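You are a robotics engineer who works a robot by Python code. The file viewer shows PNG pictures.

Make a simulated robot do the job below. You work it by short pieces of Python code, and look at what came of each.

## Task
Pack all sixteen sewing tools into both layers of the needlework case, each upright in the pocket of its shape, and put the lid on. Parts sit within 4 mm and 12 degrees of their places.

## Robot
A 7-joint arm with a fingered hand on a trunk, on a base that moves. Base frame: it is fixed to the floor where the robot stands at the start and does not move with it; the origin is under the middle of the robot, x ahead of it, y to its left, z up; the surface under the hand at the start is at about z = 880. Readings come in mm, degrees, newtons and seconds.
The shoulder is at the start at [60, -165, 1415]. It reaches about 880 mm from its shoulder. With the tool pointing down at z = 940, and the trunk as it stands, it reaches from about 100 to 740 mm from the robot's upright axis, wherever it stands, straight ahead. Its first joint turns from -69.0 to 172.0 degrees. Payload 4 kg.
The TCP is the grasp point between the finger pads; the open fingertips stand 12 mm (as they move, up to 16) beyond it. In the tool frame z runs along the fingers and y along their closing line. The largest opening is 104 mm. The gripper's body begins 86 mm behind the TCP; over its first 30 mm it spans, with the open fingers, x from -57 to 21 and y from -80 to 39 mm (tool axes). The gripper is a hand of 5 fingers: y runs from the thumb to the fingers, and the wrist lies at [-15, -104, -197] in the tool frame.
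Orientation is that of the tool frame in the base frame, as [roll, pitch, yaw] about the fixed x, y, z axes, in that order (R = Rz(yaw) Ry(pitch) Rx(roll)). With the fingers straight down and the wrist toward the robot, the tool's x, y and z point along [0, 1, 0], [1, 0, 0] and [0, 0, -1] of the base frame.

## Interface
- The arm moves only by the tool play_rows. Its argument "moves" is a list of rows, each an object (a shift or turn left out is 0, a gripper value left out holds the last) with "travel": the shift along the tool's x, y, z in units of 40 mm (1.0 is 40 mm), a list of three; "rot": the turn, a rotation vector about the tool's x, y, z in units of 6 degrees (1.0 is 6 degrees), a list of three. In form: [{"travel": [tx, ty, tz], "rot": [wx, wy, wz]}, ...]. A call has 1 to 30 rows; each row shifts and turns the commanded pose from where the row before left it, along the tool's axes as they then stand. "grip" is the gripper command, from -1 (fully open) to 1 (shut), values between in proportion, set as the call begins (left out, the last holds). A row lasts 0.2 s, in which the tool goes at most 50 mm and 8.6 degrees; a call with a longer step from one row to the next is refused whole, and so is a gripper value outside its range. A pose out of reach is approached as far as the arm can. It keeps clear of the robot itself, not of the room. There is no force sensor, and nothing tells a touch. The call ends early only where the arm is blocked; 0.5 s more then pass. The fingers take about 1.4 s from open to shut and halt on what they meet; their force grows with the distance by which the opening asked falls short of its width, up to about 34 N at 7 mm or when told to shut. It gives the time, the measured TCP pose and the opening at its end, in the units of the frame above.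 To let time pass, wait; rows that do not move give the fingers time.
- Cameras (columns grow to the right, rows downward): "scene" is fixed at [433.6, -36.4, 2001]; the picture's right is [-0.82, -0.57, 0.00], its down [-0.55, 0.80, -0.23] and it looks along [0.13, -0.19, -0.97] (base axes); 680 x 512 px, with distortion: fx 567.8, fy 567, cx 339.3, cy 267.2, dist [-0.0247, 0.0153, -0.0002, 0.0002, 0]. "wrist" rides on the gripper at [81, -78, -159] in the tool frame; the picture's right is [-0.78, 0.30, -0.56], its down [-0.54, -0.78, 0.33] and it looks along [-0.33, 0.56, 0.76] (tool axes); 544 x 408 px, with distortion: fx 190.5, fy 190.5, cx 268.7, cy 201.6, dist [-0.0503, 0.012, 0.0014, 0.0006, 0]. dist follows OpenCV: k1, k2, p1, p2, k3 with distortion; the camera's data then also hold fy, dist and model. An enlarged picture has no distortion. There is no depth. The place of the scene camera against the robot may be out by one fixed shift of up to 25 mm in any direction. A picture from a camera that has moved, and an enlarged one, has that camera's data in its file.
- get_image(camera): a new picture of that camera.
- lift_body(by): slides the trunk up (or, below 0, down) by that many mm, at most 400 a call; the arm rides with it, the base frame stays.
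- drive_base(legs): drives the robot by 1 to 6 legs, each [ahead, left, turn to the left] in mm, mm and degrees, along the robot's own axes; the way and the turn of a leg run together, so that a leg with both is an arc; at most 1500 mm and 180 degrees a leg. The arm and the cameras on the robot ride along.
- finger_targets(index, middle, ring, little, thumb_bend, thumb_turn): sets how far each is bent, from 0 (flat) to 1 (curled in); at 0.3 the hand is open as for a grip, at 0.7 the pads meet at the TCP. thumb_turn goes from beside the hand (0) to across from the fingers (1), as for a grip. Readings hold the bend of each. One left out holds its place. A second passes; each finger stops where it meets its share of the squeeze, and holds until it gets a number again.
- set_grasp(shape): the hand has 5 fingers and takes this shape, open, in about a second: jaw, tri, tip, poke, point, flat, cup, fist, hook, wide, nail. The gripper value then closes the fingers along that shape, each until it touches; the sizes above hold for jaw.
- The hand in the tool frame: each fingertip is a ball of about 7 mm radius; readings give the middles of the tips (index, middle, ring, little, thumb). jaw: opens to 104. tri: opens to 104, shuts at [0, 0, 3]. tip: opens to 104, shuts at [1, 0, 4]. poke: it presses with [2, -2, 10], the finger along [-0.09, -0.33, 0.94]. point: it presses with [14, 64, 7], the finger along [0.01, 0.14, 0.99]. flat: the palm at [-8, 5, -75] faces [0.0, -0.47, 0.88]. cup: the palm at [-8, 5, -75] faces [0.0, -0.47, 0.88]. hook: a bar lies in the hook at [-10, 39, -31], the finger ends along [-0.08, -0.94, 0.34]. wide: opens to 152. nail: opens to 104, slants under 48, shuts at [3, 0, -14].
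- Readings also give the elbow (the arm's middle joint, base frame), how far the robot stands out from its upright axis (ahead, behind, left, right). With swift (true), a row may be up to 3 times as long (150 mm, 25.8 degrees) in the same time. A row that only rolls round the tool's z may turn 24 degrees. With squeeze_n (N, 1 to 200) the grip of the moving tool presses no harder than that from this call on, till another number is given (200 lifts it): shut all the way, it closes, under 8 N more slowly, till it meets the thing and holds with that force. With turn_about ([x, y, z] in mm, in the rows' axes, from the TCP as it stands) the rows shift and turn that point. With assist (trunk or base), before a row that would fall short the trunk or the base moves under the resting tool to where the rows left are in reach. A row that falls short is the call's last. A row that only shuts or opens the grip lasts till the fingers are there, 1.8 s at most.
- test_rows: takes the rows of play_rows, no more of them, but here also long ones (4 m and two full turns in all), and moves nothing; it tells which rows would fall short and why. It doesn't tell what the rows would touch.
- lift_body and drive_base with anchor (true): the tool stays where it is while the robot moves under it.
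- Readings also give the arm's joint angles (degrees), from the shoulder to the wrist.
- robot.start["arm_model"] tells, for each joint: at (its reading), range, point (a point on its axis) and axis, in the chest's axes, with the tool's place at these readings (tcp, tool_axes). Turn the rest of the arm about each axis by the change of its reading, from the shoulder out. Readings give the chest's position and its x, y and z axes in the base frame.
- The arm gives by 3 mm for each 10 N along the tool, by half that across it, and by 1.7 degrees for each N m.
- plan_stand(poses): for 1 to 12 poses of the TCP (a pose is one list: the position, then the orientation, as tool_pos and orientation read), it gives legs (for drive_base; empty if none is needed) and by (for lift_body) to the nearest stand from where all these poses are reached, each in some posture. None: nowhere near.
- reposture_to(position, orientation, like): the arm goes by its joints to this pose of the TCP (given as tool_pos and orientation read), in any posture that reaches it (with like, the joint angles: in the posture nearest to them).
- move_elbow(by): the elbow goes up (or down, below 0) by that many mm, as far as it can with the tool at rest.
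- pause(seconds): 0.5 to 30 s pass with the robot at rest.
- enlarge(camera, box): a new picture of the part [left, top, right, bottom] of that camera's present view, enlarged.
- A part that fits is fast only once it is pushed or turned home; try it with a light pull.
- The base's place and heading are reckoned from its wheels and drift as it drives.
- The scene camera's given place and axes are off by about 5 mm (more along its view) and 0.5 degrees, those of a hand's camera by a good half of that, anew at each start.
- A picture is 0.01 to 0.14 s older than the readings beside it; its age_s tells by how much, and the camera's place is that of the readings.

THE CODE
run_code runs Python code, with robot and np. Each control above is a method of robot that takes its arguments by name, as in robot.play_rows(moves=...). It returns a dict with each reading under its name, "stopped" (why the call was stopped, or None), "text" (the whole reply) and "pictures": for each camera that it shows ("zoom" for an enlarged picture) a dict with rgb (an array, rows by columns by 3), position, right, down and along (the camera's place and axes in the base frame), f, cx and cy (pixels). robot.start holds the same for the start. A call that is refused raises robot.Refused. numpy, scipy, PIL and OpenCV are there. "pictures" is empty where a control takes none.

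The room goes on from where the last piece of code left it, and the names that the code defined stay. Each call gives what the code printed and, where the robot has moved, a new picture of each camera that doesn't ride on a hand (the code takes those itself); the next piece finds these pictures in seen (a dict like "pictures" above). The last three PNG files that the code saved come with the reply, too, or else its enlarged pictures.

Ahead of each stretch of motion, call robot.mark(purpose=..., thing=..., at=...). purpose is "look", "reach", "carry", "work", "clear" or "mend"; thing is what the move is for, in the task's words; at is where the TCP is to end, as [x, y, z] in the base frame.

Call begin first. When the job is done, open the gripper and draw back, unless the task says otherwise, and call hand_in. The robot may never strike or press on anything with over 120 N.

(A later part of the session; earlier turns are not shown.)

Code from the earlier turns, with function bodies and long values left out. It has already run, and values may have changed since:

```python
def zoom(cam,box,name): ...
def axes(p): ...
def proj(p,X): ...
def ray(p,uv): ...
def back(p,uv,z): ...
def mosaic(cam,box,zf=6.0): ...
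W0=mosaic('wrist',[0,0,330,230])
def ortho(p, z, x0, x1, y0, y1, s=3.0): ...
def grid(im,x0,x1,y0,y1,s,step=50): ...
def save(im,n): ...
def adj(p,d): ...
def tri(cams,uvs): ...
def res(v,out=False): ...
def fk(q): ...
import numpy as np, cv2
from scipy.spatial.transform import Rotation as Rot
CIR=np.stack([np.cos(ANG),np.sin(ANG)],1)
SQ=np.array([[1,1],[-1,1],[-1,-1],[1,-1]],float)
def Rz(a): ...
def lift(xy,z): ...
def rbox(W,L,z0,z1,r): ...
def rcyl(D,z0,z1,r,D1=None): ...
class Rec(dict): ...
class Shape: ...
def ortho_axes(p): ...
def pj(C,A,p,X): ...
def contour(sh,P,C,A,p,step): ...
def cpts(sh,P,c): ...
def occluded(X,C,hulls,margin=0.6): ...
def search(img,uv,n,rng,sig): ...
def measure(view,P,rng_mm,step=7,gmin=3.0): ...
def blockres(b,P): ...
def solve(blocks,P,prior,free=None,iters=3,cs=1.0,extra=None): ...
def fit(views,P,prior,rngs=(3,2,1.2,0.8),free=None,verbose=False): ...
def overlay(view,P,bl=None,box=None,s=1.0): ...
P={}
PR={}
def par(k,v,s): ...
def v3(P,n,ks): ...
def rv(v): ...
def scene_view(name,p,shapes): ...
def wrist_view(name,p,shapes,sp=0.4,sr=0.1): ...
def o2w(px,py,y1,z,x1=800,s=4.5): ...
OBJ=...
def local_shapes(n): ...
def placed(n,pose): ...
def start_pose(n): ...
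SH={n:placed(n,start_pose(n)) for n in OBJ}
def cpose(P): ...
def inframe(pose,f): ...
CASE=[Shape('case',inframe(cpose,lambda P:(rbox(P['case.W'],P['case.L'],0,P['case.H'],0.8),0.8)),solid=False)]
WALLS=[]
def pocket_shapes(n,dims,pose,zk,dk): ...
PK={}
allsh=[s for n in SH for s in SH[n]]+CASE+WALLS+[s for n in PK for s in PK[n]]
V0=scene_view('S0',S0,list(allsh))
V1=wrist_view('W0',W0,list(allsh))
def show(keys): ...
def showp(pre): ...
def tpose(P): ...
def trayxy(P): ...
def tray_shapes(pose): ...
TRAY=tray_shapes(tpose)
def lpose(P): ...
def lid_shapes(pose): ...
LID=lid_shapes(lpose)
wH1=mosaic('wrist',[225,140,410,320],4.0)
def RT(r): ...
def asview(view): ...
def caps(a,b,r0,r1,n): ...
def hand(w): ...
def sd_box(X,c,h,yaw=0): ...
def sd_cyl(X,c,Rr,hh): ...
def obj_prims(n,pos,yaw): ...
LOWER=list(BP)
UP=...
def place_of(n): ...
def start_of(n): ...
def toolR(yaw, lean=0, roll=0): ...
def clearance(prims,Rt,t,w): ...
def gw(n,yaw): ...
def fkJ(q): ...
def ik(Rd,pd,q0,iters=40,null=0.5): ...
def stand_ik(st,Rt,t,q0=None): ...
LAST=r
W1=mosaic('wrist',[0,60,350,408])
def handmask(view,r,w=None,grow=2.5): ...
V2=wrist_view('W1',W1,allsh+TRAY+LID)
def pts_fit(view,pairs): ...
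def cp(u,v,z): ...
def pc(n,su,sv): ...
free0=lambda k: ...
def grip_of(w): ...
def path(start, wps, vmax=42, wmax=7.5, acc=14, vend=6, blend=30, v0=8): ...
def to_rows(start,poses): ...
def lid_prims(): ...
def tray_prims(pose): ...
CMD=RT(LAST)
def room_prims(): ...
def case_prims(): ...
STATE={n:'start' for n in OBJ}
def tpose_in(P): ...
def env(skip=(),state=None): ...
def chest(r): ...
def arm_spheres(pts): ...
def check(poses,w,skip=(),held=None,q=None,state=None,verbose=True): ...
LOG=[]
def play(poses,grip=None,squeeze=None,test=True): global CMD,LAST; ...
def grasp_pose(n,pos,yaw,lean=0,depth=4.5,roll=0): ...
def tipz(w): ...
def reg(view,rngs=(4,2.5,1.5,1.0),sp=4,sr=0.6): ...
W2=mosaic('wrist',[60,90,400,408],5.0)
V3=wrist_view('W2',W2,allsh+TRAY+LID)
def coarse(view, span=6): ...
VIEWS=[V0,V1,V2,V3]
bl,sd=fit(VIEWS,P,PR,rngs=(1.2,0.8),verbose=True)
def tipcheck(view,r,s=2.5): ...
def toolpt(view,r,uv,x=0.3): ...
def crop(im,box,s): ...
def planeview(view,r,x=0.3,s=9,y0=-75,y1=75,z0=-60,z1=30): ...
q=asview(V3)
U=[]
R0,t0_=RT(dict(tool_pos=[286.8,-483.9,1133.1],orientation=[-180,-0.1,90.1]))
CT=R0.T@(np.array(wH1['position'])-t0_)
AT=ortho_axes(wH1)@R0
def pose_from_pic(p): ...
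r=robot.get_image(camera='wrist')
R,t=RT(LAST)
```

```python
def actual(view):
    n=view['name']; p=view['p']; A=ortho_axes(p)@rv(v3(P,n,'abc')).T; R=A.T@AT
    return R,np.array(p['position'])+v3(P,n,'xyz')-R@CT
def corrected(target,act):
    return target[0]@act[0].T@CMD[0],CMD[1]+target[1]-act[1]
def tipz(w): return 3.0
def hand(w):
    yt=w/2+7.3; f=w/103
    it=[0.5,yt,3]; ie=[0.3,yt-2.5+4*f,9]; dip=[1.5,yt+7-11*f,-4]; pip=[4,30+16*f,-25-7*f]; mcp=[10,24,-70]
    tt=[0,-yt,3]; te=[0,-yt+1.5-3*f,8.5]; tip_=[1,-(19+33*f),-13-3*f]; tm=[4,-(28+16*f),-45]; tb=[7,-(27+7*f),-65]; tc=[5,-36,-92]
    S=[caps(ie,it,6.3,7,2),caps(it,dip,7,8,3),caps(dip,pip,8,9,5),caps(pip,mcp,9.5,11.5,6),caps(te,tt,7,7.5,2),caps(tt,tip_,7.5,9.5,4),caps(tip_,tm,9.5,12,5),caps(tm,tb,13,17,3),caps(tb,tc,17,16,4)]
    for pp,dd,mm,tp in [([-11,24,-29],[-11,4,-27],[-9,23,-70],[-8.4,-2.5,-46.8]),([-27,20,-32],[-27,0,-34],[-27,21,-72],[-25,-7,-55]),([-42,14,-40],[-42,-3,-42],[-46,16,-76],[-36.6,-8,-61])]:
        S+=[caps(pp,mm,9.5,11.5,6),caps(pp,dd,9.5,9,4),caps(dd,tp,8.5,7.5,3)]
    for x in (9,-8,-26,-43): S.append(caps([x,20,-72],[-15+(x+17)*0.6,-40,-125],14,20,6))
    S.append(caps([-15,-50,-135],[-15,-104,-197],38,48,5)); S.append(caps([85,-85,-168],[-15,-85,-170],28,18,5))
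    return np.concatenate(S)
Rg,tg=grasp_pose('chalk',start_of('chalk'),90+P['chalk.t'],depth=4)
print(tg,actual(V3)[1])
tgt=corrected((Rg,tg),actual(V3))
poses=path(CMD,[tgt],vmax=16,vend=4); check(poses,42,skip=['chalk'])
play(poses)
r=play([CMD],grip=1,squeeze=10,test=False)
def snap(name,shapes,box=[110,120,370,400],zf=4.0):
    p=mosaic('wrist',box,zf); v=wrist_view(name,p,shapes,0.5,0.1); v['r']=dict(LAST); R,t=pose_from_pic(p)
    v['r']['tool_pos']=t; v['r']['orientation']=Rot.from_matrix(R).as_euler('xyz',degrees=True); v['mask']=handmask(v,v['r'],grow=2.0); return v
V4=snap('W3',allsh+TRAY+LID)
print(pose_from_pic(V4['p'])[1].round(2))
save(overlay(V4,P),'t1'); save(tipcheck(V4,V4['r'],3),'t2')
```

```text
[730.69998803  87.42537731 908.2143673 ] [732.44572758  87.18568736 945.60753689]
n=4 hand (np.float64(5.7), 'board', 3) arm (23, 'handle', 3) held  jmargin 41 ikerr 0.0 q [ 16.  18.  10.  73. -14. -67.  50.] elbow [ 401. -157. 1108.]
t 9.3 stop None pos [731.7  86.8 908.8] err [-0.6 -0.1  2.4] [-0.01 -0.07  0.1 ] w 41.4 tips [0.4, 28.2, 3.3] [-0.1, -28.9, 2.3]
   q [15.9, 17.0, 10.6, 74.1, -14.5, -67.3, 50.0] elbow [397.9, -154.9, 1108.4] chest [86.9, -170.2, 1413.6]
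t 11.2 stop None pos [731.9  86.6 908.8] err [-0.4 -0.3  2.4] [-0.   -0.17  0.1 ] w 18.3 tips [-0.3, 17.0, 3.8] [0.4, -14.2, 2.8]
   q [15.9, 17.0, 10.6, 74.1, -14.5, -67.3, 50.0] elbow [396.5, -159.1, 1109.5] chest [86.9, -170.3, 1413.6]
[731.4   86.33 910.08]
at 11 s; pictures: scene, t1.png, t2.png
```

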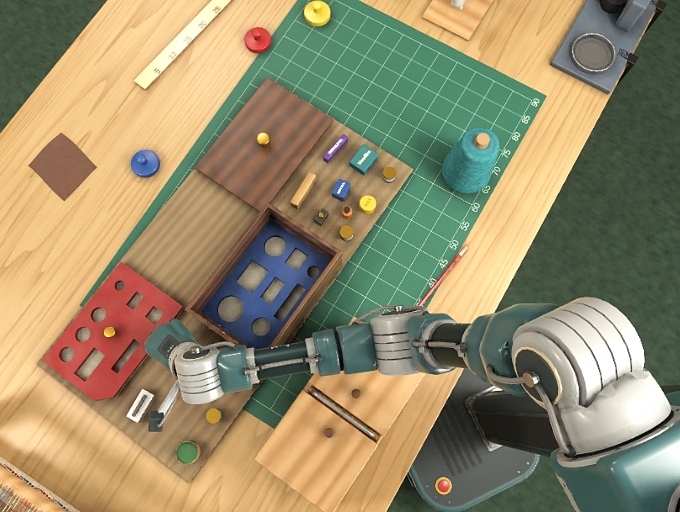

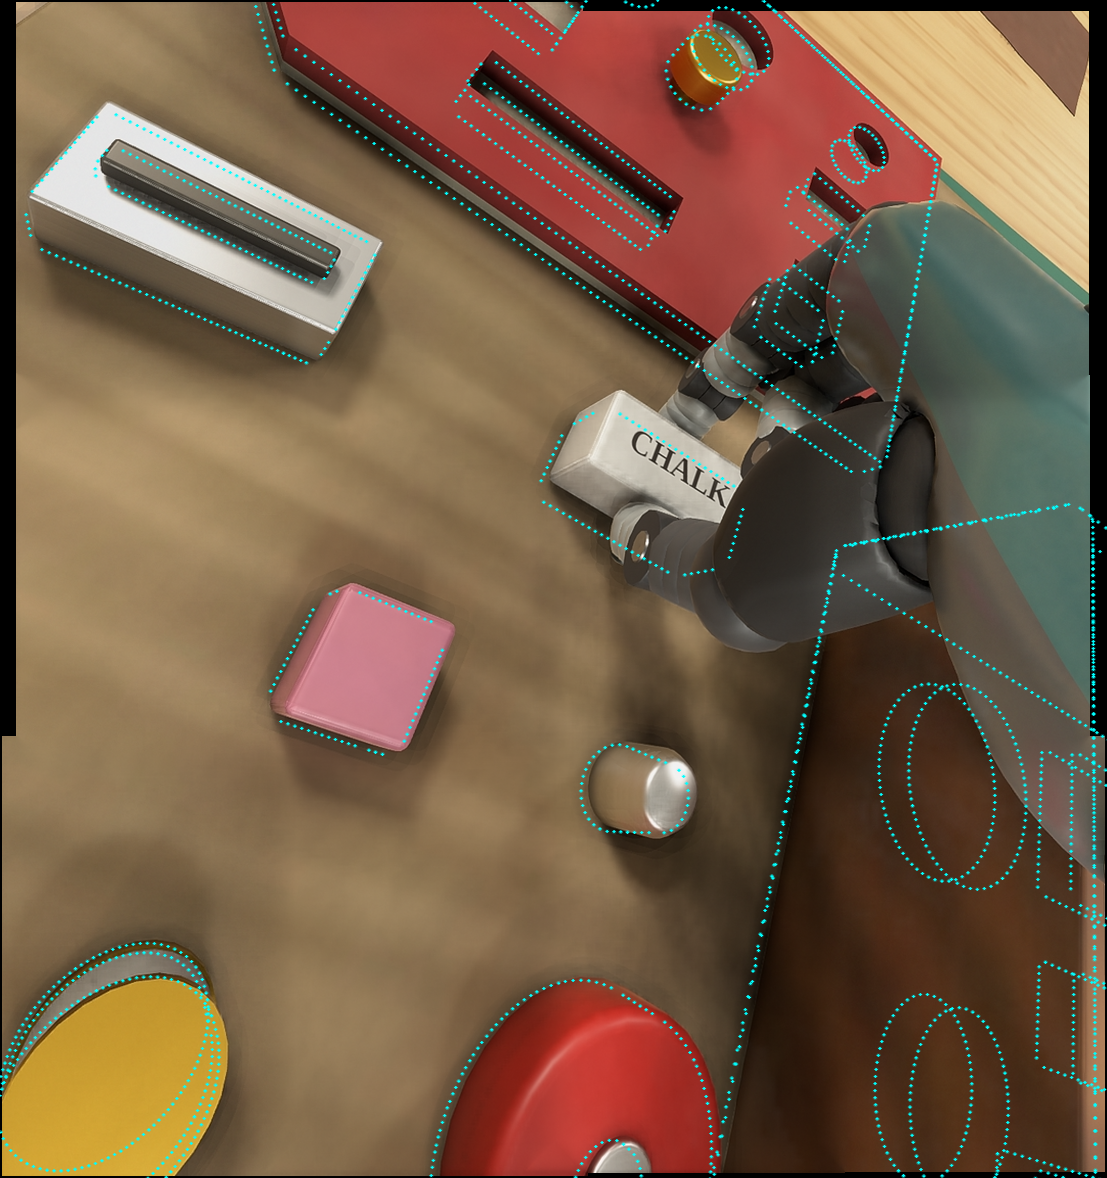

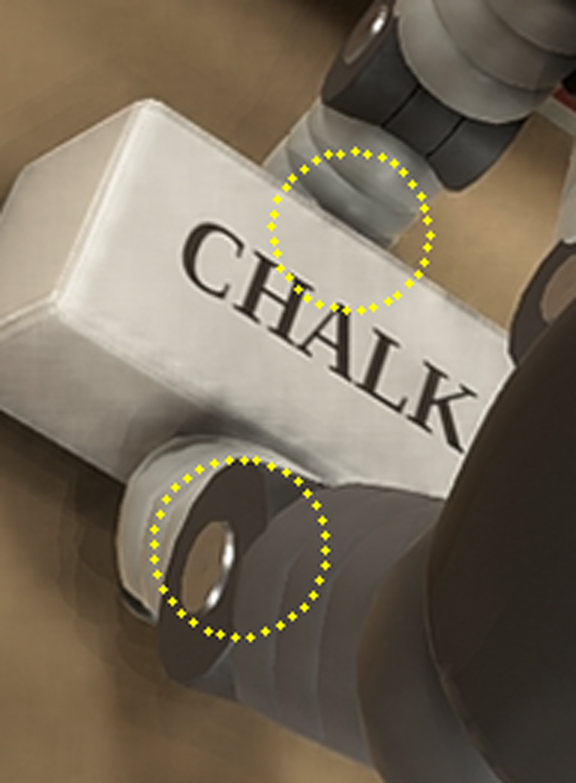

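```python
def static_shapes(skip=()):
    out=CASE+WALLS
    for n in OBJ:
        if n not in skip and STATE[n]=='start': out=out+SH[n]
    out=out+[s for n in PK for s in PK[n] if STATE[n]!='placed' and STATE['tray']=='start']
    if STATE['tray']=='start' and 'tray' not in skip: out=out+TRAY
    if STATE['lid']=='start' and 'lid' not in skip: out=out+LID
    return out
def free_obj(tag,n,R0,t0,sp=(3,3,3),sr=(5,5,5),shapes=None):
    for k,s in zip('xyz',sp): par(tag+'.'+k,0,s)
    for k,s in zip('abc',sr): par(tag+'.'+k,0,s)
    R0=R0.copy(); t0=np.array(t0,float); h=np.array([0,0,P[n+'.H']/2])
    def pose(P):
        R=rv(v3(P,tag,'abc'))@R0; return R,t0+R0@h+v3(P,tag,'xyz')-R@h
    return pose,(placed(n,pose) if shapes is None else shapes(pose))
def coarse_obj(view,tag,shapes,span=5,zs=(0,),yaws=(0,)):
    p=view['p']; img=cv2.GaussianBlur(p['rgb'].astype(np.float32),(0,0),1.5)
    gx=cv2.Sobel(img,cv2.CV_32F,1,0)/8; gy=cv2.Sobel(img,cv2.CV_32F,0,1)/8; H,W=img.shape[:2]; C,A=view['cam'](P); best=(-1,); c0=P[tag+'.c']
    for yw in yaws:
        P[tag+'.c']=c0+yw
        bl=measure(dict(view,shapes=shapes,img=img),P,0.5,step=5,gmin=-1); X=np.concatenate([cpts(b[1],P,b[2]) for b in bl]); N=np.concatenate([b[2]['n'] for b in bl])
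        G=np.arange(-span,span+.1,0.4)
        for a in G:
            for b in G:
                for c in zs:
                    uv=np.clip(pj(C,A,p,X+[a,b,c]).round().astype(int),0,[W-1,H-1]); g=gx[uv[:,1],uv[:,0]]*N[:,:1]+gy[uv[:,1],uv[:,0]]*N[:,1:]
                    s=np.minimum(np.linalg.norm(g,axis=1),8).mean()
                    if s>best[0]: best=(s,a,b,c,yw)
    for k,v in zip('xyz',best[1:4]): P[tag+'.'+k]+=v
    P[tag+'.c']=c0+best[4]; return np.round(best,2)
def objbox(view,shapes,m=60):
    C,A=view['cam'](P); uv=np.concatenate([pj(C,A,view['p'],s.fn(P)[0]) for s in shapes]); return np.r_[uv.min(0)-m,uv.max(0)+m]
V4['shapes']=static_shapes(['chalk'])
print(coarse(V4,4)); reg(V4,(1.5,1,0.8))
print('actual',actual(V4)[1].round(2),'cmd',CMD[1].round(2),np.degrees(Rot.from_matrix(actual(V4)[0]@CMD[0].T).as_rotvec()).round(2))
pose,shp=free_obj('c1','chalk',*start_pose('chalk')(P),sp=(3,3,1))
print(coarse_obj(V4,'c1',shp))
Vo=dict(V4,shapes=shp)
bl,sd=fit([Vo],P,PR,rngs=(1.5,1,0.7),free=lambda k:k.startswith('c1.'),verbose=True); showp('c1')
save(overlay(Vo,P,bl,objbox(Vo,shp),3.5),'t1')
for v in (V2,V3,V4): print(v['name'],np.round(v3(P,v['name'],'xyzabc'),2))
```

```text
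[ 6.96 -1.    0.5  -2.  ]
W3 959 med 0.15 in 0.96
W3 [-0.93  0.39 -1.96  0.02  0.02 -0.05]
actual [730.35  86.71 908.07] cmd [732.32  86.92 906.42] [ 0.06 -0.03  0.21]
[ 8.   3.4 -0.6  0.   0. ]
W3 29 med 0.05 in 0.97
c1.x=3.6±0.5 | c1.y=-0.3±0.3 | c1.z=0.3±0.9 | c1.a=-0.2±1.8 | c1.b=0.8±1.4 | c1.c=-1.0±1.1
W1 [-0.07 -0.05  0.18 -0.    0.06 -0.01]
W2 [ 0.08  0.05 -0.41  0.01 -0.01  0.03]
W3 [-0.93  0.39 -1.96  0.02  0.02 -0.05]
at 11 s; pictures: t1.png
```

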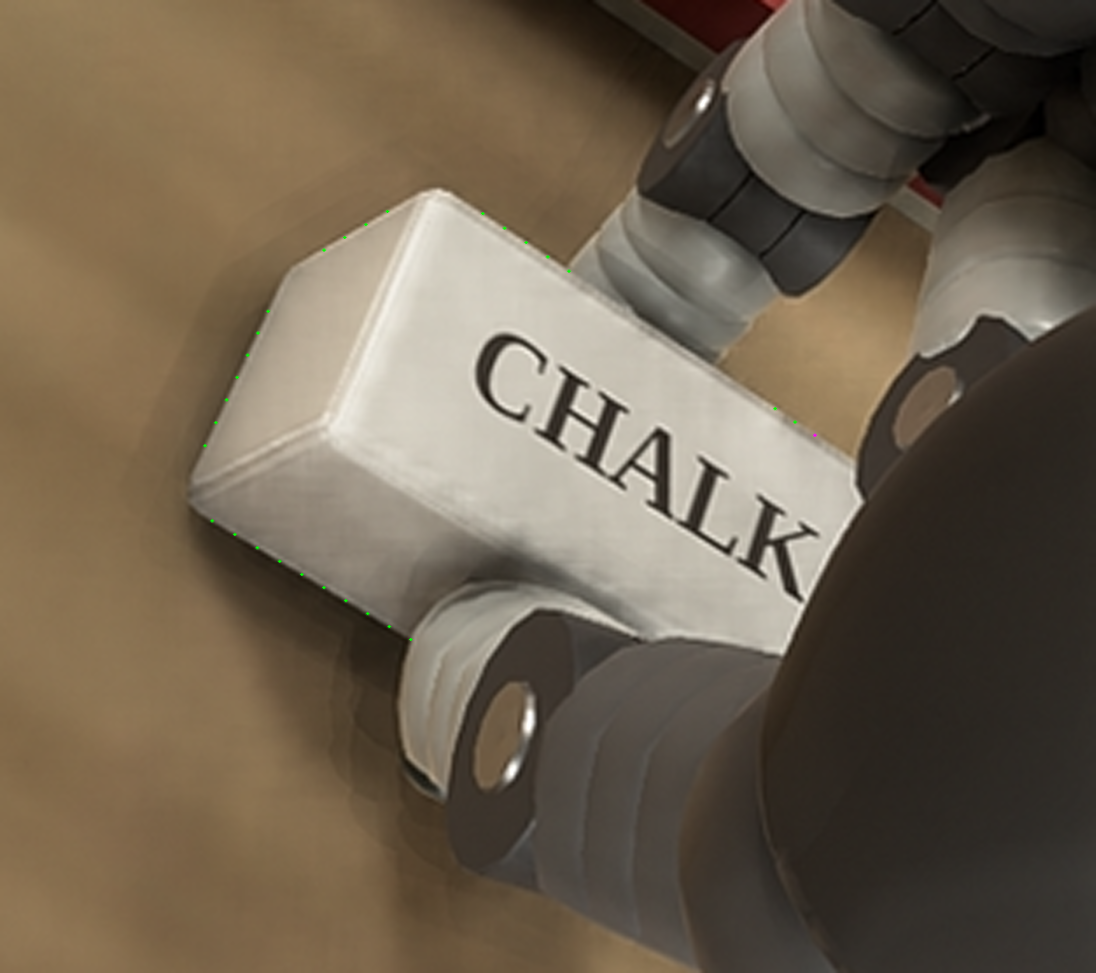

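```python
def inhand(pose,view):
    Ro,to=pose(P); Ra,ta=actual(view); return Ra.T@Ro,Ra.T@(to-ta)
def held_pts(n,ih):
    H=P[n+'.H']
    if OBJ[n][1]=='box':
        xy=np.concatenate([np.linspace(SQ[i],SQ[(i+1)%4],7) for i in range(4)])*[P[n+'.W']/2,P[n+'.L']/2]
    else: xy=CIR[::4]*P[n+'.W']/2
    return np.r_[lift(xy,0),lift(xy,H)]@ih[0].T+ih[1]
def tool_for(ih,Ro,to):
    R=Ro@ih[0].T; return R,np.array(to)-R@ih[1]
def hover_snap(name,n,big=[110,120,370,400]):
    return snap(name,static_shapes([n]),big,5.0)
IH=inhand(pose,V4); print(IH[1].round(1))
P['c1.a']=P['c1.b']=0; IH=inhand(pose,V4)
act=actual(V4); OFF=(act[0]@CMD[0].T,act[1]-CMD[1])
def cmd_of(T): return OFF[0].T@T[0],T[1]-OFF[1]
def act_of(T): return OFF[0]@T[0],T[1]+OFF[1]
def up(T,dz): return T[0],T[1]+[0,0,dz]
def atz(T,z): return T[0],np.r_[T[1][:2],z]
Th=tool_for(IH,Rz(P['case.t']),place_of('chalk')+[0,0,P['blue.d']+5])
STATE['chalk']='held'
poses=path(CMD,[cmd_of(atz(act,1022)),cmd_of(atz(Th,1022)),cmd_of(Th)],blend=45,vend=4)
check([act_of(p) for p in poses],22,held=held_pts('chalk',IH))
robot.mark(purpose='carry',thing='chalk',at=(Th[1]-[0,0,13]).round().tolist())
play(poses)
V5=hover_snap('W4','chalk')
print(coarse(V5,4)); bl=reg(V5,(1.5,1,0.8))
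act=actual(V5); print('actual',act[1].round(2),'want',Th[1].round(2),np.degrees(Rot.from_matrix(act[0]@Th[0].T).as_rotvec()).round(2))
save(overlay(V5,P,bl),'t1')
```

```text
[ 0.8  3.7 22.7]
n=13 hand (np.float64(21.3), 'board', 0) arm (28, 'handle', 0) held (np.float64(32.7), 'wall', 4) jmargin 25 ikerr 0.0 q [-19.  14.  31. 109.   0. -68.  38.] elbow [ 291. -324. 1099.]
t 14.3 stop None pos [ 656.7 -118.6  929.2] err [-1.3  0.7  1.2] [ 0.19  0.13 -0.  ] w 17.7 tips [-0.3, 17.0, 3.8] [0.4, -14.2, 2.8]
   q [-18.4, 13.7, 31.0, 108.6, -0.5, -68.0, 37.4] elbow [288.2, -324.1, 1097.4] chest [85.2, -173.0, 1416.0]
[ 6.66 -1.   -1.    0.  ]
W4 937 med 0.19 in 0.85
W4 [-1.12 -0.81 -0.58 -0.03 -0.03 -0.02]
actual [ 654.64 -118.5   928.42] want [ 656.   -119.52  929.68] [-0.02  0.18 -0.01]
at 14 s; pictures: scene, t1.png
```

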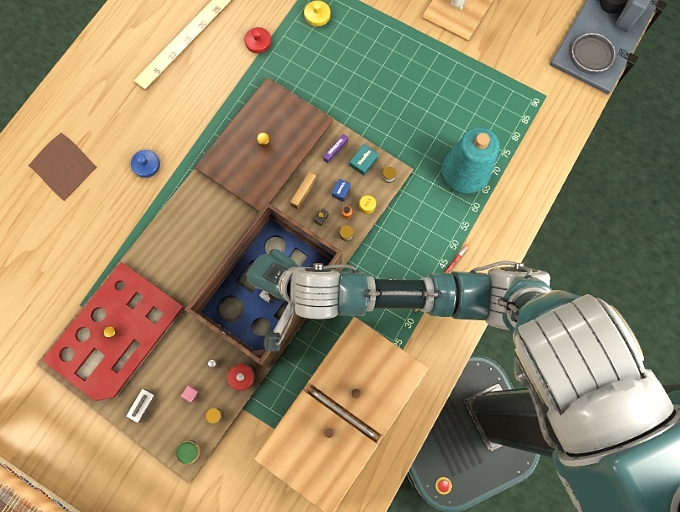

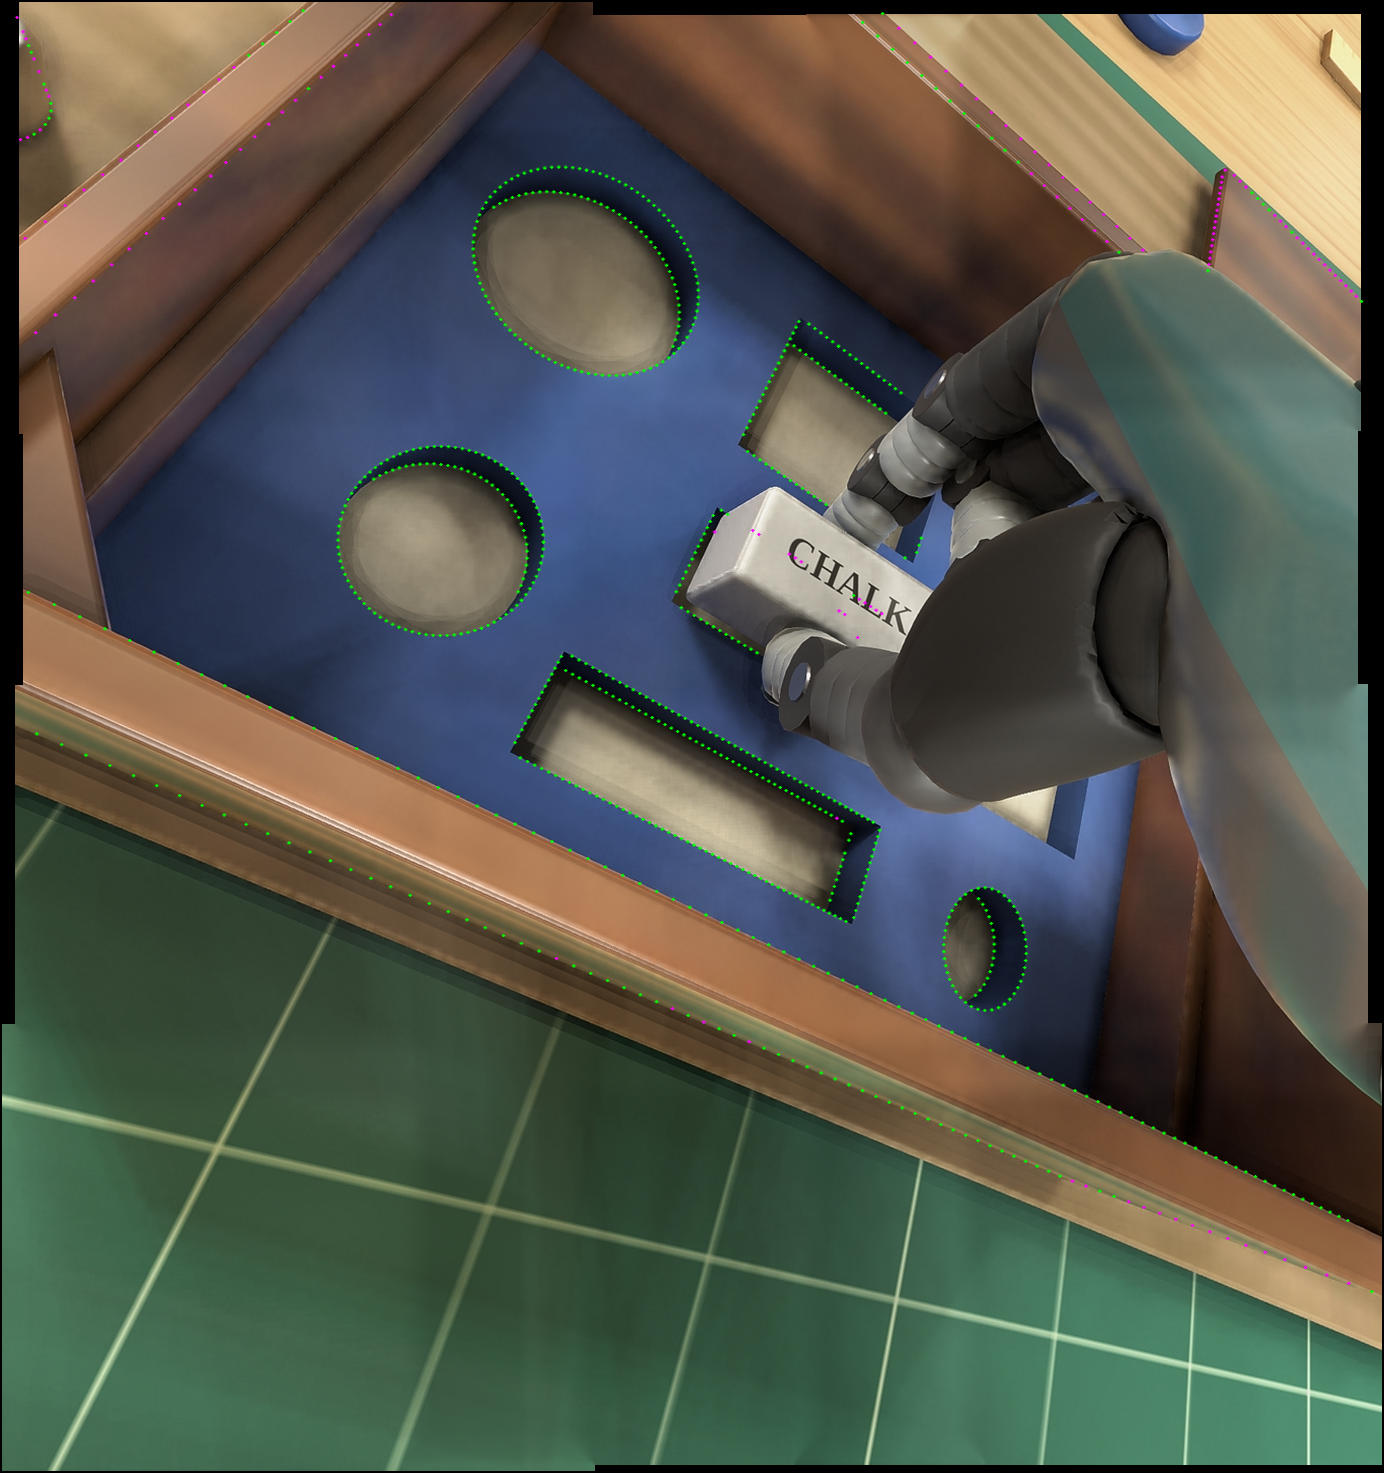

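```python
_measure=measure
def measure(view,P,rng_mm,step=7,gmin=3.0): return _measure(view,P,rng_mm,view.get('step',step),gmin)
def fit_held(view,n,ih,tag,sp=(1,1,0.4),sr=(1.5,1.5,1.5),span=2,rngs=(1.0,0.7,0.5),s=3.0,name='t2',shapes=None):
    Ra,ta=actual(view); pose,shp=free_obj(tag,n,Ra@ih[0],Ra@ih[1]+ta,sp,sr,shapes)
    Vo=dict(view,shapes=shp,step=2.5,occ=view.get('hocc',[]),mask=handmask(view,dict(view['r'],tool_pos=ta,orientation=Rot.from_matrix(Ra).as_euler('xyz',degrees=True)),grow=1.0))
    if span: print('coarse',coarse_obj(Vo,tag,shp,span))
    global sd
    bl,sd=fit([Vo],P,PR,rngs=rngs,free=lambda k:k.startswith(tag+'.'),verbose=True); showp(tag)
    save(overlay(Vo,P,bl,objbox(Vo,shp),s),name); return pose,shp
def report(n,pose):
    Ro,to=pose(P); d=to-place_of(n); R=Rz(P['case.t']).T@Ro
    tilt=np.degrees([-Ro[1,2],Ro[0,2]]); yaw=(np.degrees(np.arctan2(R[1,0],R[0,0]))+90)%180-90
    print(n,'bottom - pocket floor',d.round(2),'tilt',tilt.round(1),'yaw',round(yaw,1) if OBJ[n][1]=='box' else '-')
pose,shp=fit_held(V5,'chalk',IH,'c2'); report('chalk',pose)
```

```text
coarse [ 7.41 -0.    0.4   0.    0.  ]
W4 112 med 0.09 in 0.99
c2.x=0.1±0.2 | c2.y=-0.0±0.1 | c2.z=0.1±0.4 | c2.a=-0.2±0.6 | c2.b=0.8±0.6 | c2.c=-0.1±0.4
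chalk bottom - pocket floor [-1.52  0.97 14.76] tilt [-0.2  0.9] yaw -0.1
at 14 s; pictures: t2.png
```

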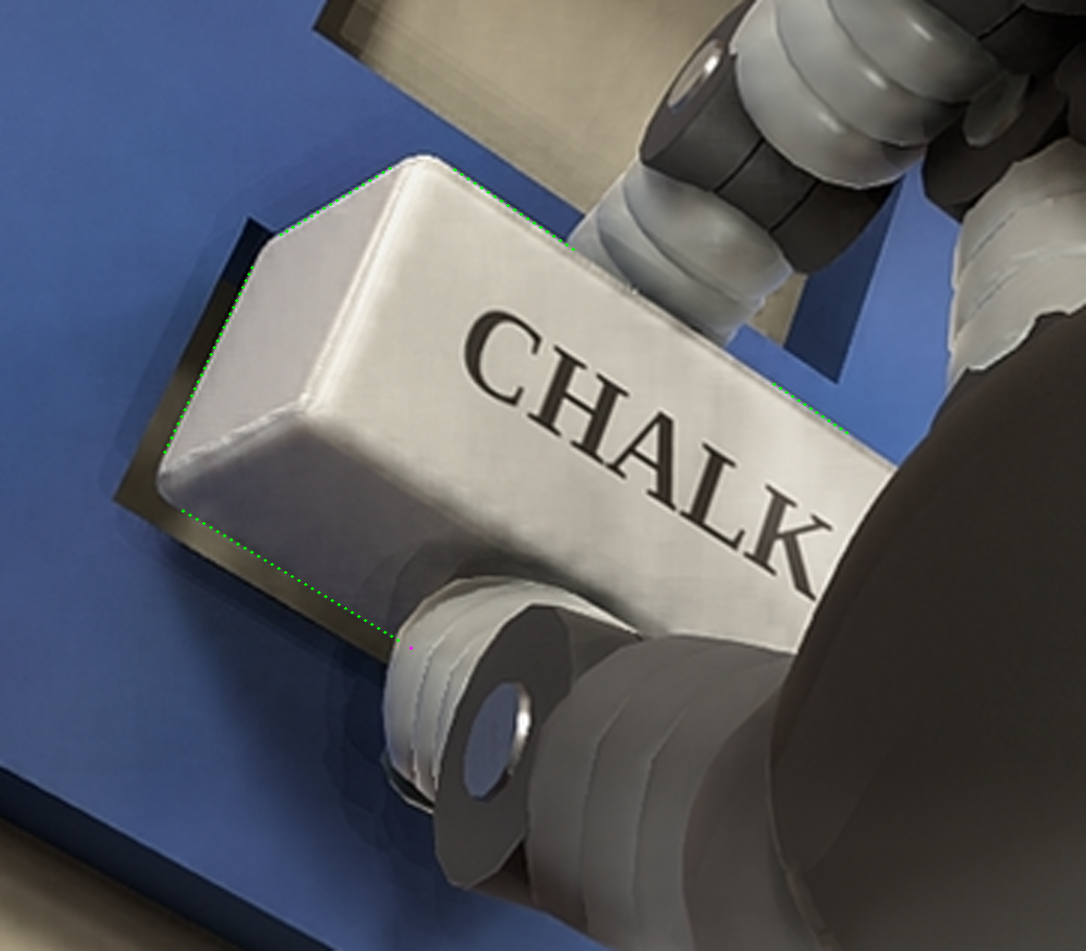

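```python
def insert(n,pose,view,zend,tiltfix=0.0,dry=False):
    global OFF,IH
    act=actual(view); OFF=(act[0]@CMD[0].T,act[1]-CMD[1]); IH=inhand(pose,view); Ro,to=pose(P)
    ax=np.cross(Ro[:,2],[0,0,1]); Rn=Rot.from_rotvec(ax*tiltfix).as_matrix()@Ro
    if OBJ[n][1]=='box':
        yaw=(np.degrees(np.arctan2(Rn[1,0],Rn[0,0]))-P['case.t' if n in LOWER else 'trin.t']+90)%180-90; Rn=Rz(-yaw)@Rn
    dep=P['blue.d'] if n in LOWER else P['tray.d']; h=to[2]-place_of(n)[2]
    base=place_of(n)-np.r_[Rn[:2,2]*(dep-zend)*0.5,0]
    zs=[max(h-0.6,min(h,dep+2.5)),dep+1.5]; zs=[zs[0],min(zs)]
    k=max(2,int(np.ceil((zs[1]-zend)/3.5))); zs+=list(np.linspace(zs[1],zend,k+1)[1:])
    poses=[cmd_of(tool_for(IH,Rn,base+[0,0,z])) for z in zs]
    check([act_of(p) for p in poses],LAST['gripper_width'])
    if not dry: play(poses)
def look_held(name,n,tag,ih=None,**kw):
    v=hover_snap(name,n)
    Ra,ta=actual(v); 
    shp=placed(n,lambda P,R=Ra@IH[0],t=Ra@IH[1]+ta:(R,t)); v['occ']=shp
    c=coarse(v,4); bl=reg(v,(1.5,1,0.8)); v['occ']=[]
    a=actual(v); print('actual',a[1].round(2),'minus cmd',(a[1]-CMD[1]).round(2),np.degrees(Rot.from_matrix(a[0]@CMD[0].T).as_rotvec()).round(2)); CAL.append((v,CMD))
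    save(cv2.resize(overlay(v,P,bl),None,fx=0.7,fy=0.7,interpolation=cv2.INTER_AREA),'t1')
    return v
CAL=[(V3,LOG[0][0]),(V4,LOG[2][0]),(V5,CMD)]
insert('chalk',pose,V5,4.0)
V6=look_held('W5','chalk','c3')
def rim_occ(n):
    # the insert around the pocket, as four solid blocks
    R,t=(cpose if n in LOWER else tpose_in)(P); k=n if n in LOWER else UP[n]; top=P['blue.z'] if n in LOWER else P['tray.H']; out=[]
    c=np.array([P['p'+k+'.u'],P['p'+k+'.v']]); angs=np.arange(0,360,90 if OBJ[n][1]=='box' else 20)
    for a in angs:
        d=P['p'+k+'.W']/2 if (OBJ[n][1]=='cyl' or a%180==0) else P['p'+k+'.L']/2
        pts=((rbox(30,120,top-12,top,0)+[d+15,0,0])@Rz(a).T+np.r_[c,0])@R.T+t
        out.append(Shape('rim',lambda P,pts=pts:(pts,0),w=0))
    return out
def occluded(X,C,hulls,margin=0.6):
    occ=np.zeros(len(X),bool); d=X-C; L=np.linalg.norm(d,axis=1); d=d/L[:,None]
    for eq,r in hulls:
        a=d@eq[:,:3].T; b=-(eq[:,:3]@C+eq[:,3]-r-margin)
        with np.errstate(divide='ignore',invalid='ignore'): t=b[None,:]/a
        tin=np.where(a<0,t,-1e9).max(1); tout=np.where(a>0,t,1e9).min(1)
        occ|=(tin<tout)&(tin<L-(2.5 if r>0 else 1.2))&(tout>0)
    return occ
V6['hocc']=rim_occ('chalk')
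pose,shp=fit_held(V6,'chalk',IH,'c3',sp=(1,1,1)); report('chalk',pose)
```

```text
n=5 hand (np.float64(17.0), 'board', 4) arm (86, 'sewbox', 4) held  jmargin 36 ikerr 0.0 q [-19.  14.  31. 106.  -0. -66.  38.] elbow [ 290. -322. 1100.]
t 15.7 stop None pos [ 658.9 -119.4  919.3] err [-0.5  0.9  2. ] [ 0.19  0.14 -0.15] w 16.7 tips [-0.3, 17.0, 3.8] [-0.6, -13.5, 3.3]
   q [-18.3, 13.5, 30.9, 106.9, -0.8, -66.2, 37.5] elbow [287.6, -321.5, 1097.6] chest [84.8, -172.8, 1416.0]
W5 910 med 0.21 in 0.88
W5 [-1.4   0.82  0.28  0.01  0.1  -0.01]
actual [ 655.95 -119.41  919.44] minus cmd [-3.5   0.89  2.16] [0.07 0.09 0.06]
coarse [ 5.71 -2.   -1.2   0.    0.  ]
W5 42 med 1.38 in 0.38
c3.x=-1.2±0.5 | c3.y=-1.5±0.3 | c3.z=-0.2±0.8 | c3.a=-1.3±1.1 | c3.b=-0.2±1.3 | c3.c=1.7±0.9
chalk bottom - pocket floor [-1.32 -1.71  5.58] tilt [-1.5  0.7] yaw 1.5
at 16 s; pictures: scene, t1.png, t2.png
```

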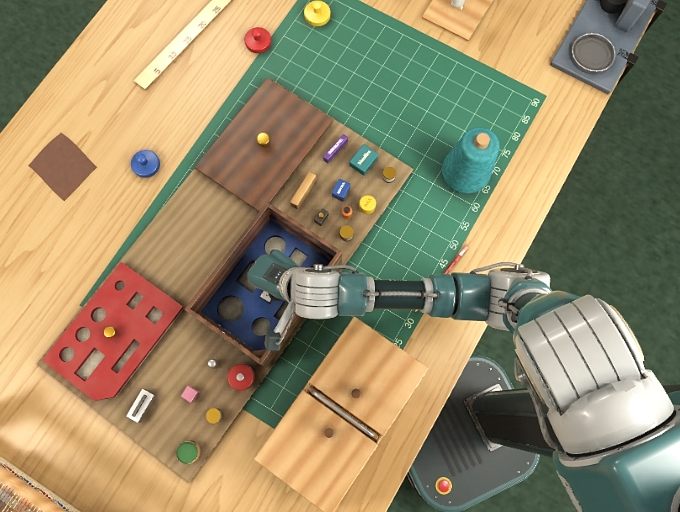

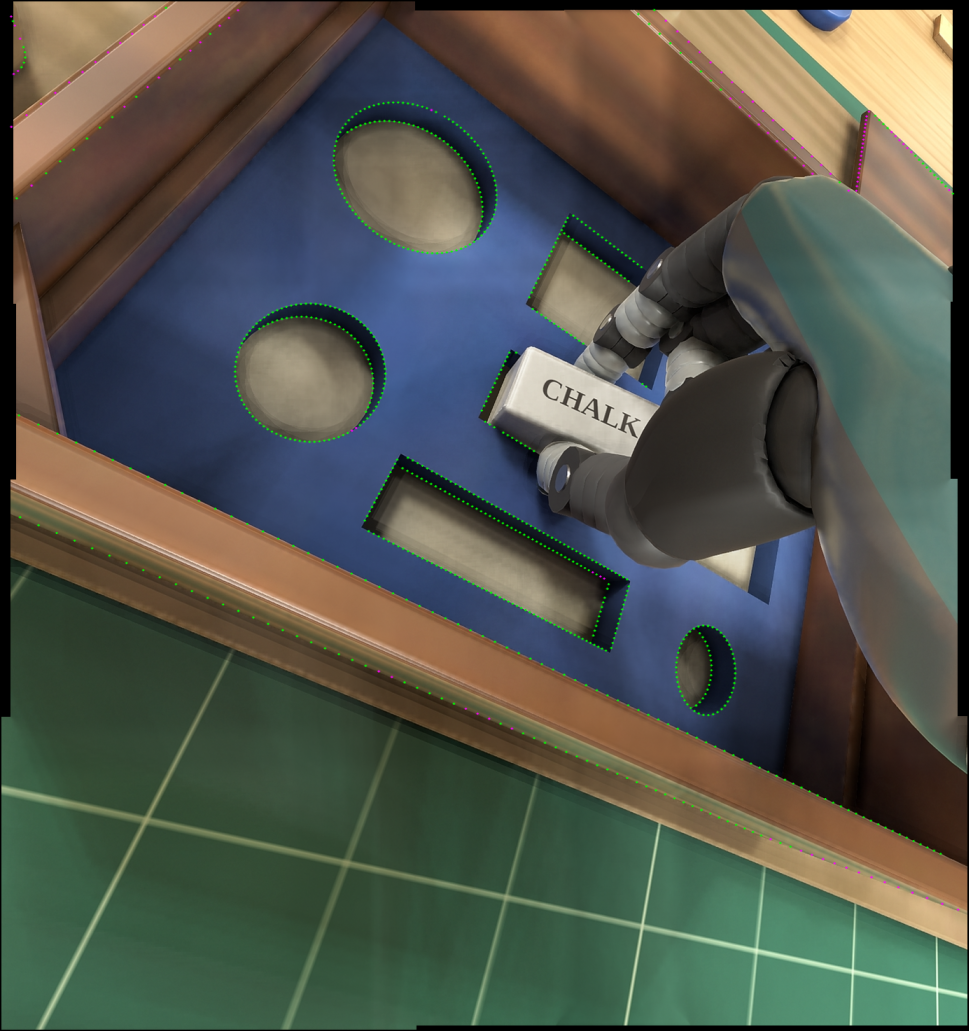

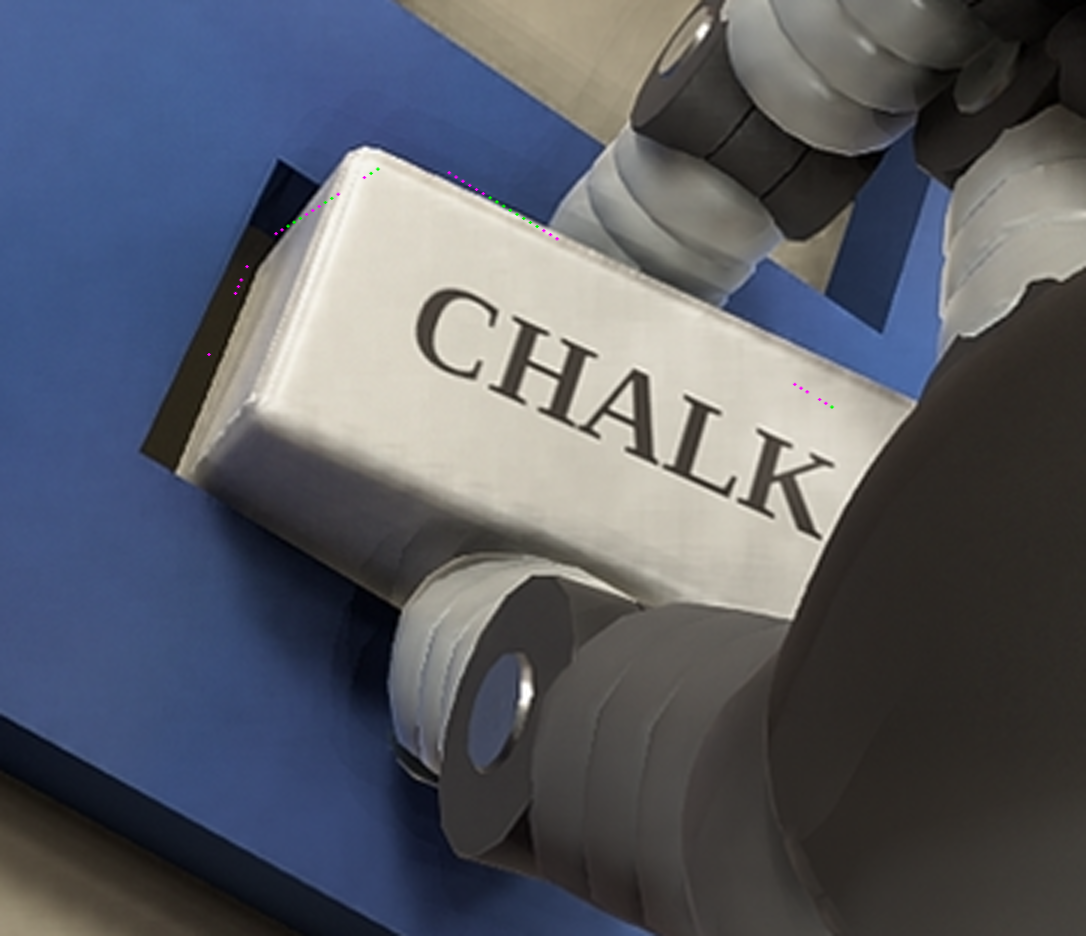

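```python
S1=mosaic('scene',[205,250,318,335]); VS1=scene_view('S1',S1,[s for n in PK for s in PK[n]])
best=None
for a in (-10,-14,-18):
    Ra,ta=actual(V6); piv=ta+Ra@[0,2,9]; Rr=rv([a,0,0]); R0_=Rr@Ra@IH[0]; t0_=Rr@(Ra@IH[1]+ta-piv)+piv
    ih=(Ra.T@R0_,Ra.T@(t0_-ta))
    pose,shp=fit_held(V6,'chalk',ih,'c3',sp=(1,1,1),sr=(6,2,2),rngs=(1.5,1,0.7,0.5)); report('chalk',pose)
VS1['shapes']+=shp
save(overlay(VS1,P,None,objbox(VS1,shp,90),4),'t1')
```

```text
coarse [ 7.61 -0.   -1.6   0.    0.  ]
W5 75 med 0.05 in 1.0
c3.x=0.1±0.5 | c3.y=-1.0±0.3 | c3.z=0.4±0.8 | c3.a=-2.0±0.7 | c3.b=0.4±1.6 | c3.c=2.6±0.6
chalk bottom - pocket floor [-0.08 -3.7   6.3 ] tilt [-12.1   0.8] yaw 2.3
coarse [ 8.  -0.4 -0.8  0.   0. ]
W5 76 med 0.05 in 1.0
c3.x=0.1±0.5 | c3.y=-0.9±0.3 | c3.z=0.4±0.8 | c3.a=2.0±0.7 | c3.b=0.5±1.6 | c3.c=2.6±0.6
chalk bottom - pocket floor [-0.06 -3.72  6.26] tilt [-12.2   0.8] yaw 2.2
coarse [ 7.87 -0.4  -0.4   0.    0.  ]
W5 76 med 0.05 in 1.0
c3.x=0.1±0.5 | c3.y=-0.8±0.3 | c3.z=0.4±0.8 | c3.a=5.9±0.7 | c3.b=0.6±1.6 | c3.c=2.5±0.6
chalk bottom - pocket floor [-0.05 -3.75  6.21] tilt [-12.2   0.8] yaw 2.2
at 16 s; pictures: t2.png, t1.png
```

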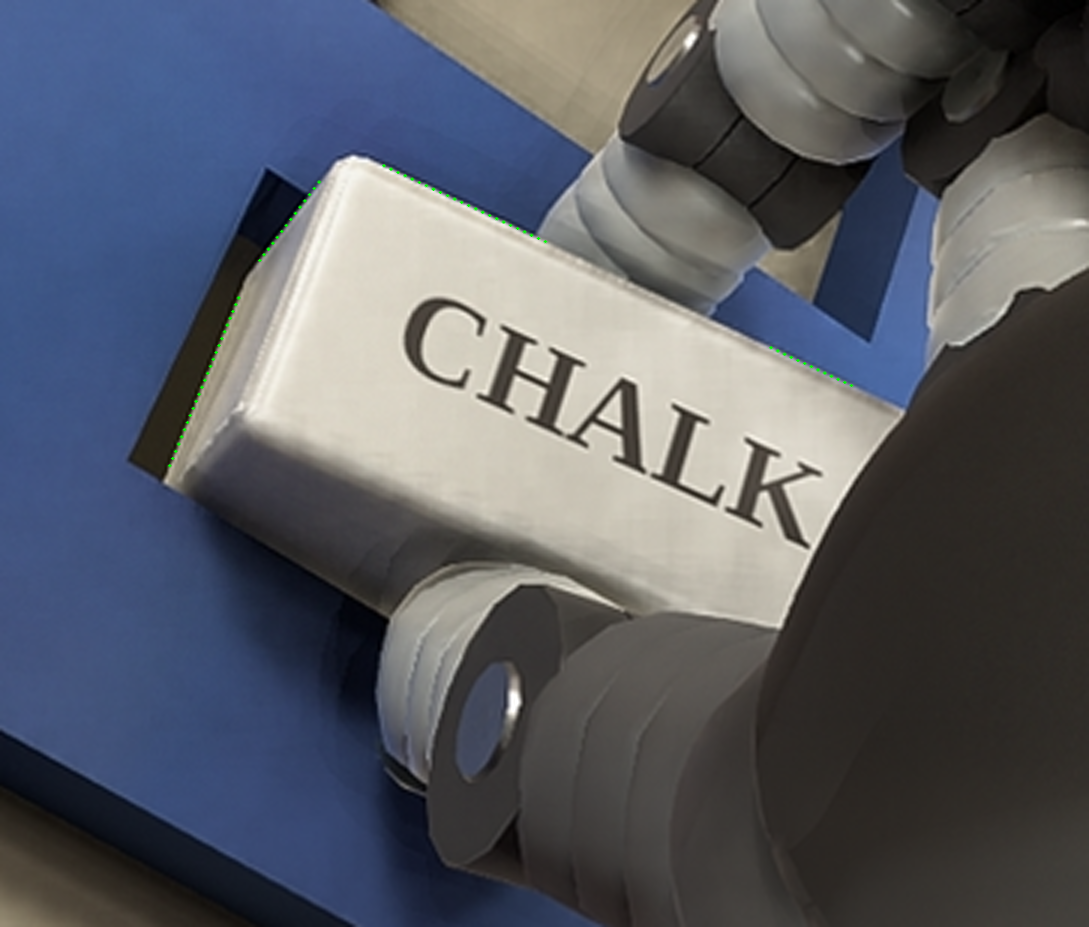

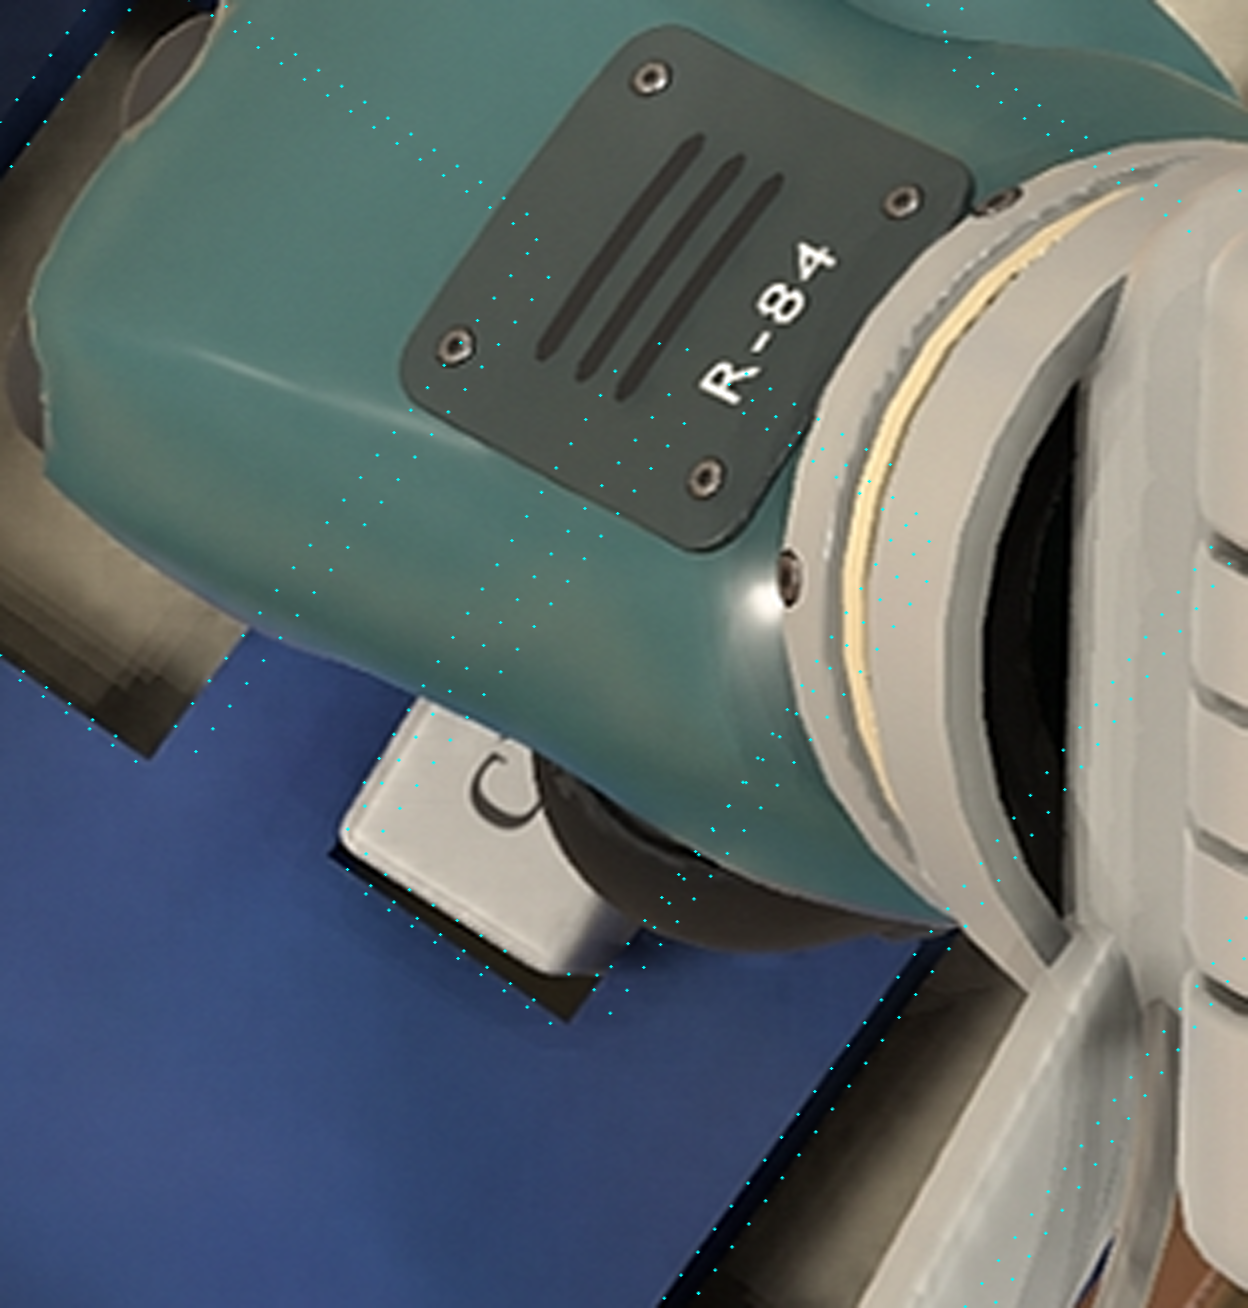

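```python
S2=mosaic('scene',[180,195,350,375])
def scene_mask(view,r):
    R,t=RT(r); Rc,c=chest(r); _,_,pts,_=fkJ(np.array(r['joint angles'])); A_=arm_spheres(pts@Rc.T+c); Hs=hand(r['gripper_width'])
    X=np.r_[Hs[:,:3]@R.T+t,A_[:,:3]]; rad=np.r_[Hs[:,3]+4,A_[:,3]+6]; C,A=view['cam'](P); p=view['p']; m=np.zeros(p['rgb'].shape[:2],np.uint8)
    for q,x,r_ in zip(pj(C,A,p,X),X,rad): cv2.circle(m,(int(q[0]),int(q[1])),int(r_*p['f']/((x-C)@A[2])),1,-1)
    return m
VS2=scene_view('S2',S2,CASE+WALLS+[s for n in PK for s in PK[n] if n!='chalk']); VS2['mask']=scene_mask(VS2,LAST)
keep={k:P[k] for k in P}
bl,sd=fit([VS2],P,PR,rngs=(2,1.5,1),free=lambda k:k in('case.x','case.y','case.t'),verbose=True)
print([round(P[k]-keep[k],2) for k in ('case.x','case.y','case.t')]); save(overlay(VS2,P,bl),'t1')
P.update(keep)
m=np.ones(S1['rgb'].shape[:2],np.uint8); b=objbox(VS1,shp,90).astype(int)
cv2.fillPoly(m,[(np.array([[400,705],[520,790],[600,935],[620,945],[560,1060],[290,860]])/4+b[:2]).astype(np.int32)],0)
VS1o=dict(VS1,shapes=shp,mask=m,step=2,occ=rim_occ('chalk'))
Ra,ta=actual(V6); V6o=dict(V6,shapes=shp,step=2.5,occ=rim_occ('chalk'))
for k in 'xyz': PR['c3.'+k]=(0,4)
bl,sd=fit([VS1o,V6o],P,PR,rngs=(1.0,0.8,0.6),free=lambda k:k.startswith('c3.'),verbose=True); showp('c3'); report('chalk',pose)
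save(overlay(VS1o,P,bl,b+[50,150,-100,0],6),'t2')
```

```text
S2 672 med 0.17 in 0.91
[np.float64(-0.02), np.float64(0.07), np.float64(0.01)]
S1 43 med 0.04 in 1.0
W5 69 med 0.05 in 1.0
c3.x=0.1±0.2 | c3.y=-0.7±0.1 | c3.z=0.5±0.3 | c3.a=6.2±0.4 | c3.b=0.4±1.3 | c3.c=2.7±0.4
chalk bottom - pocket floor [-0.06 -3.67  6.35] tilt [-11.9   0.6] yaw 2.4
at 16 s; pictures: t1.png, t2.png
```

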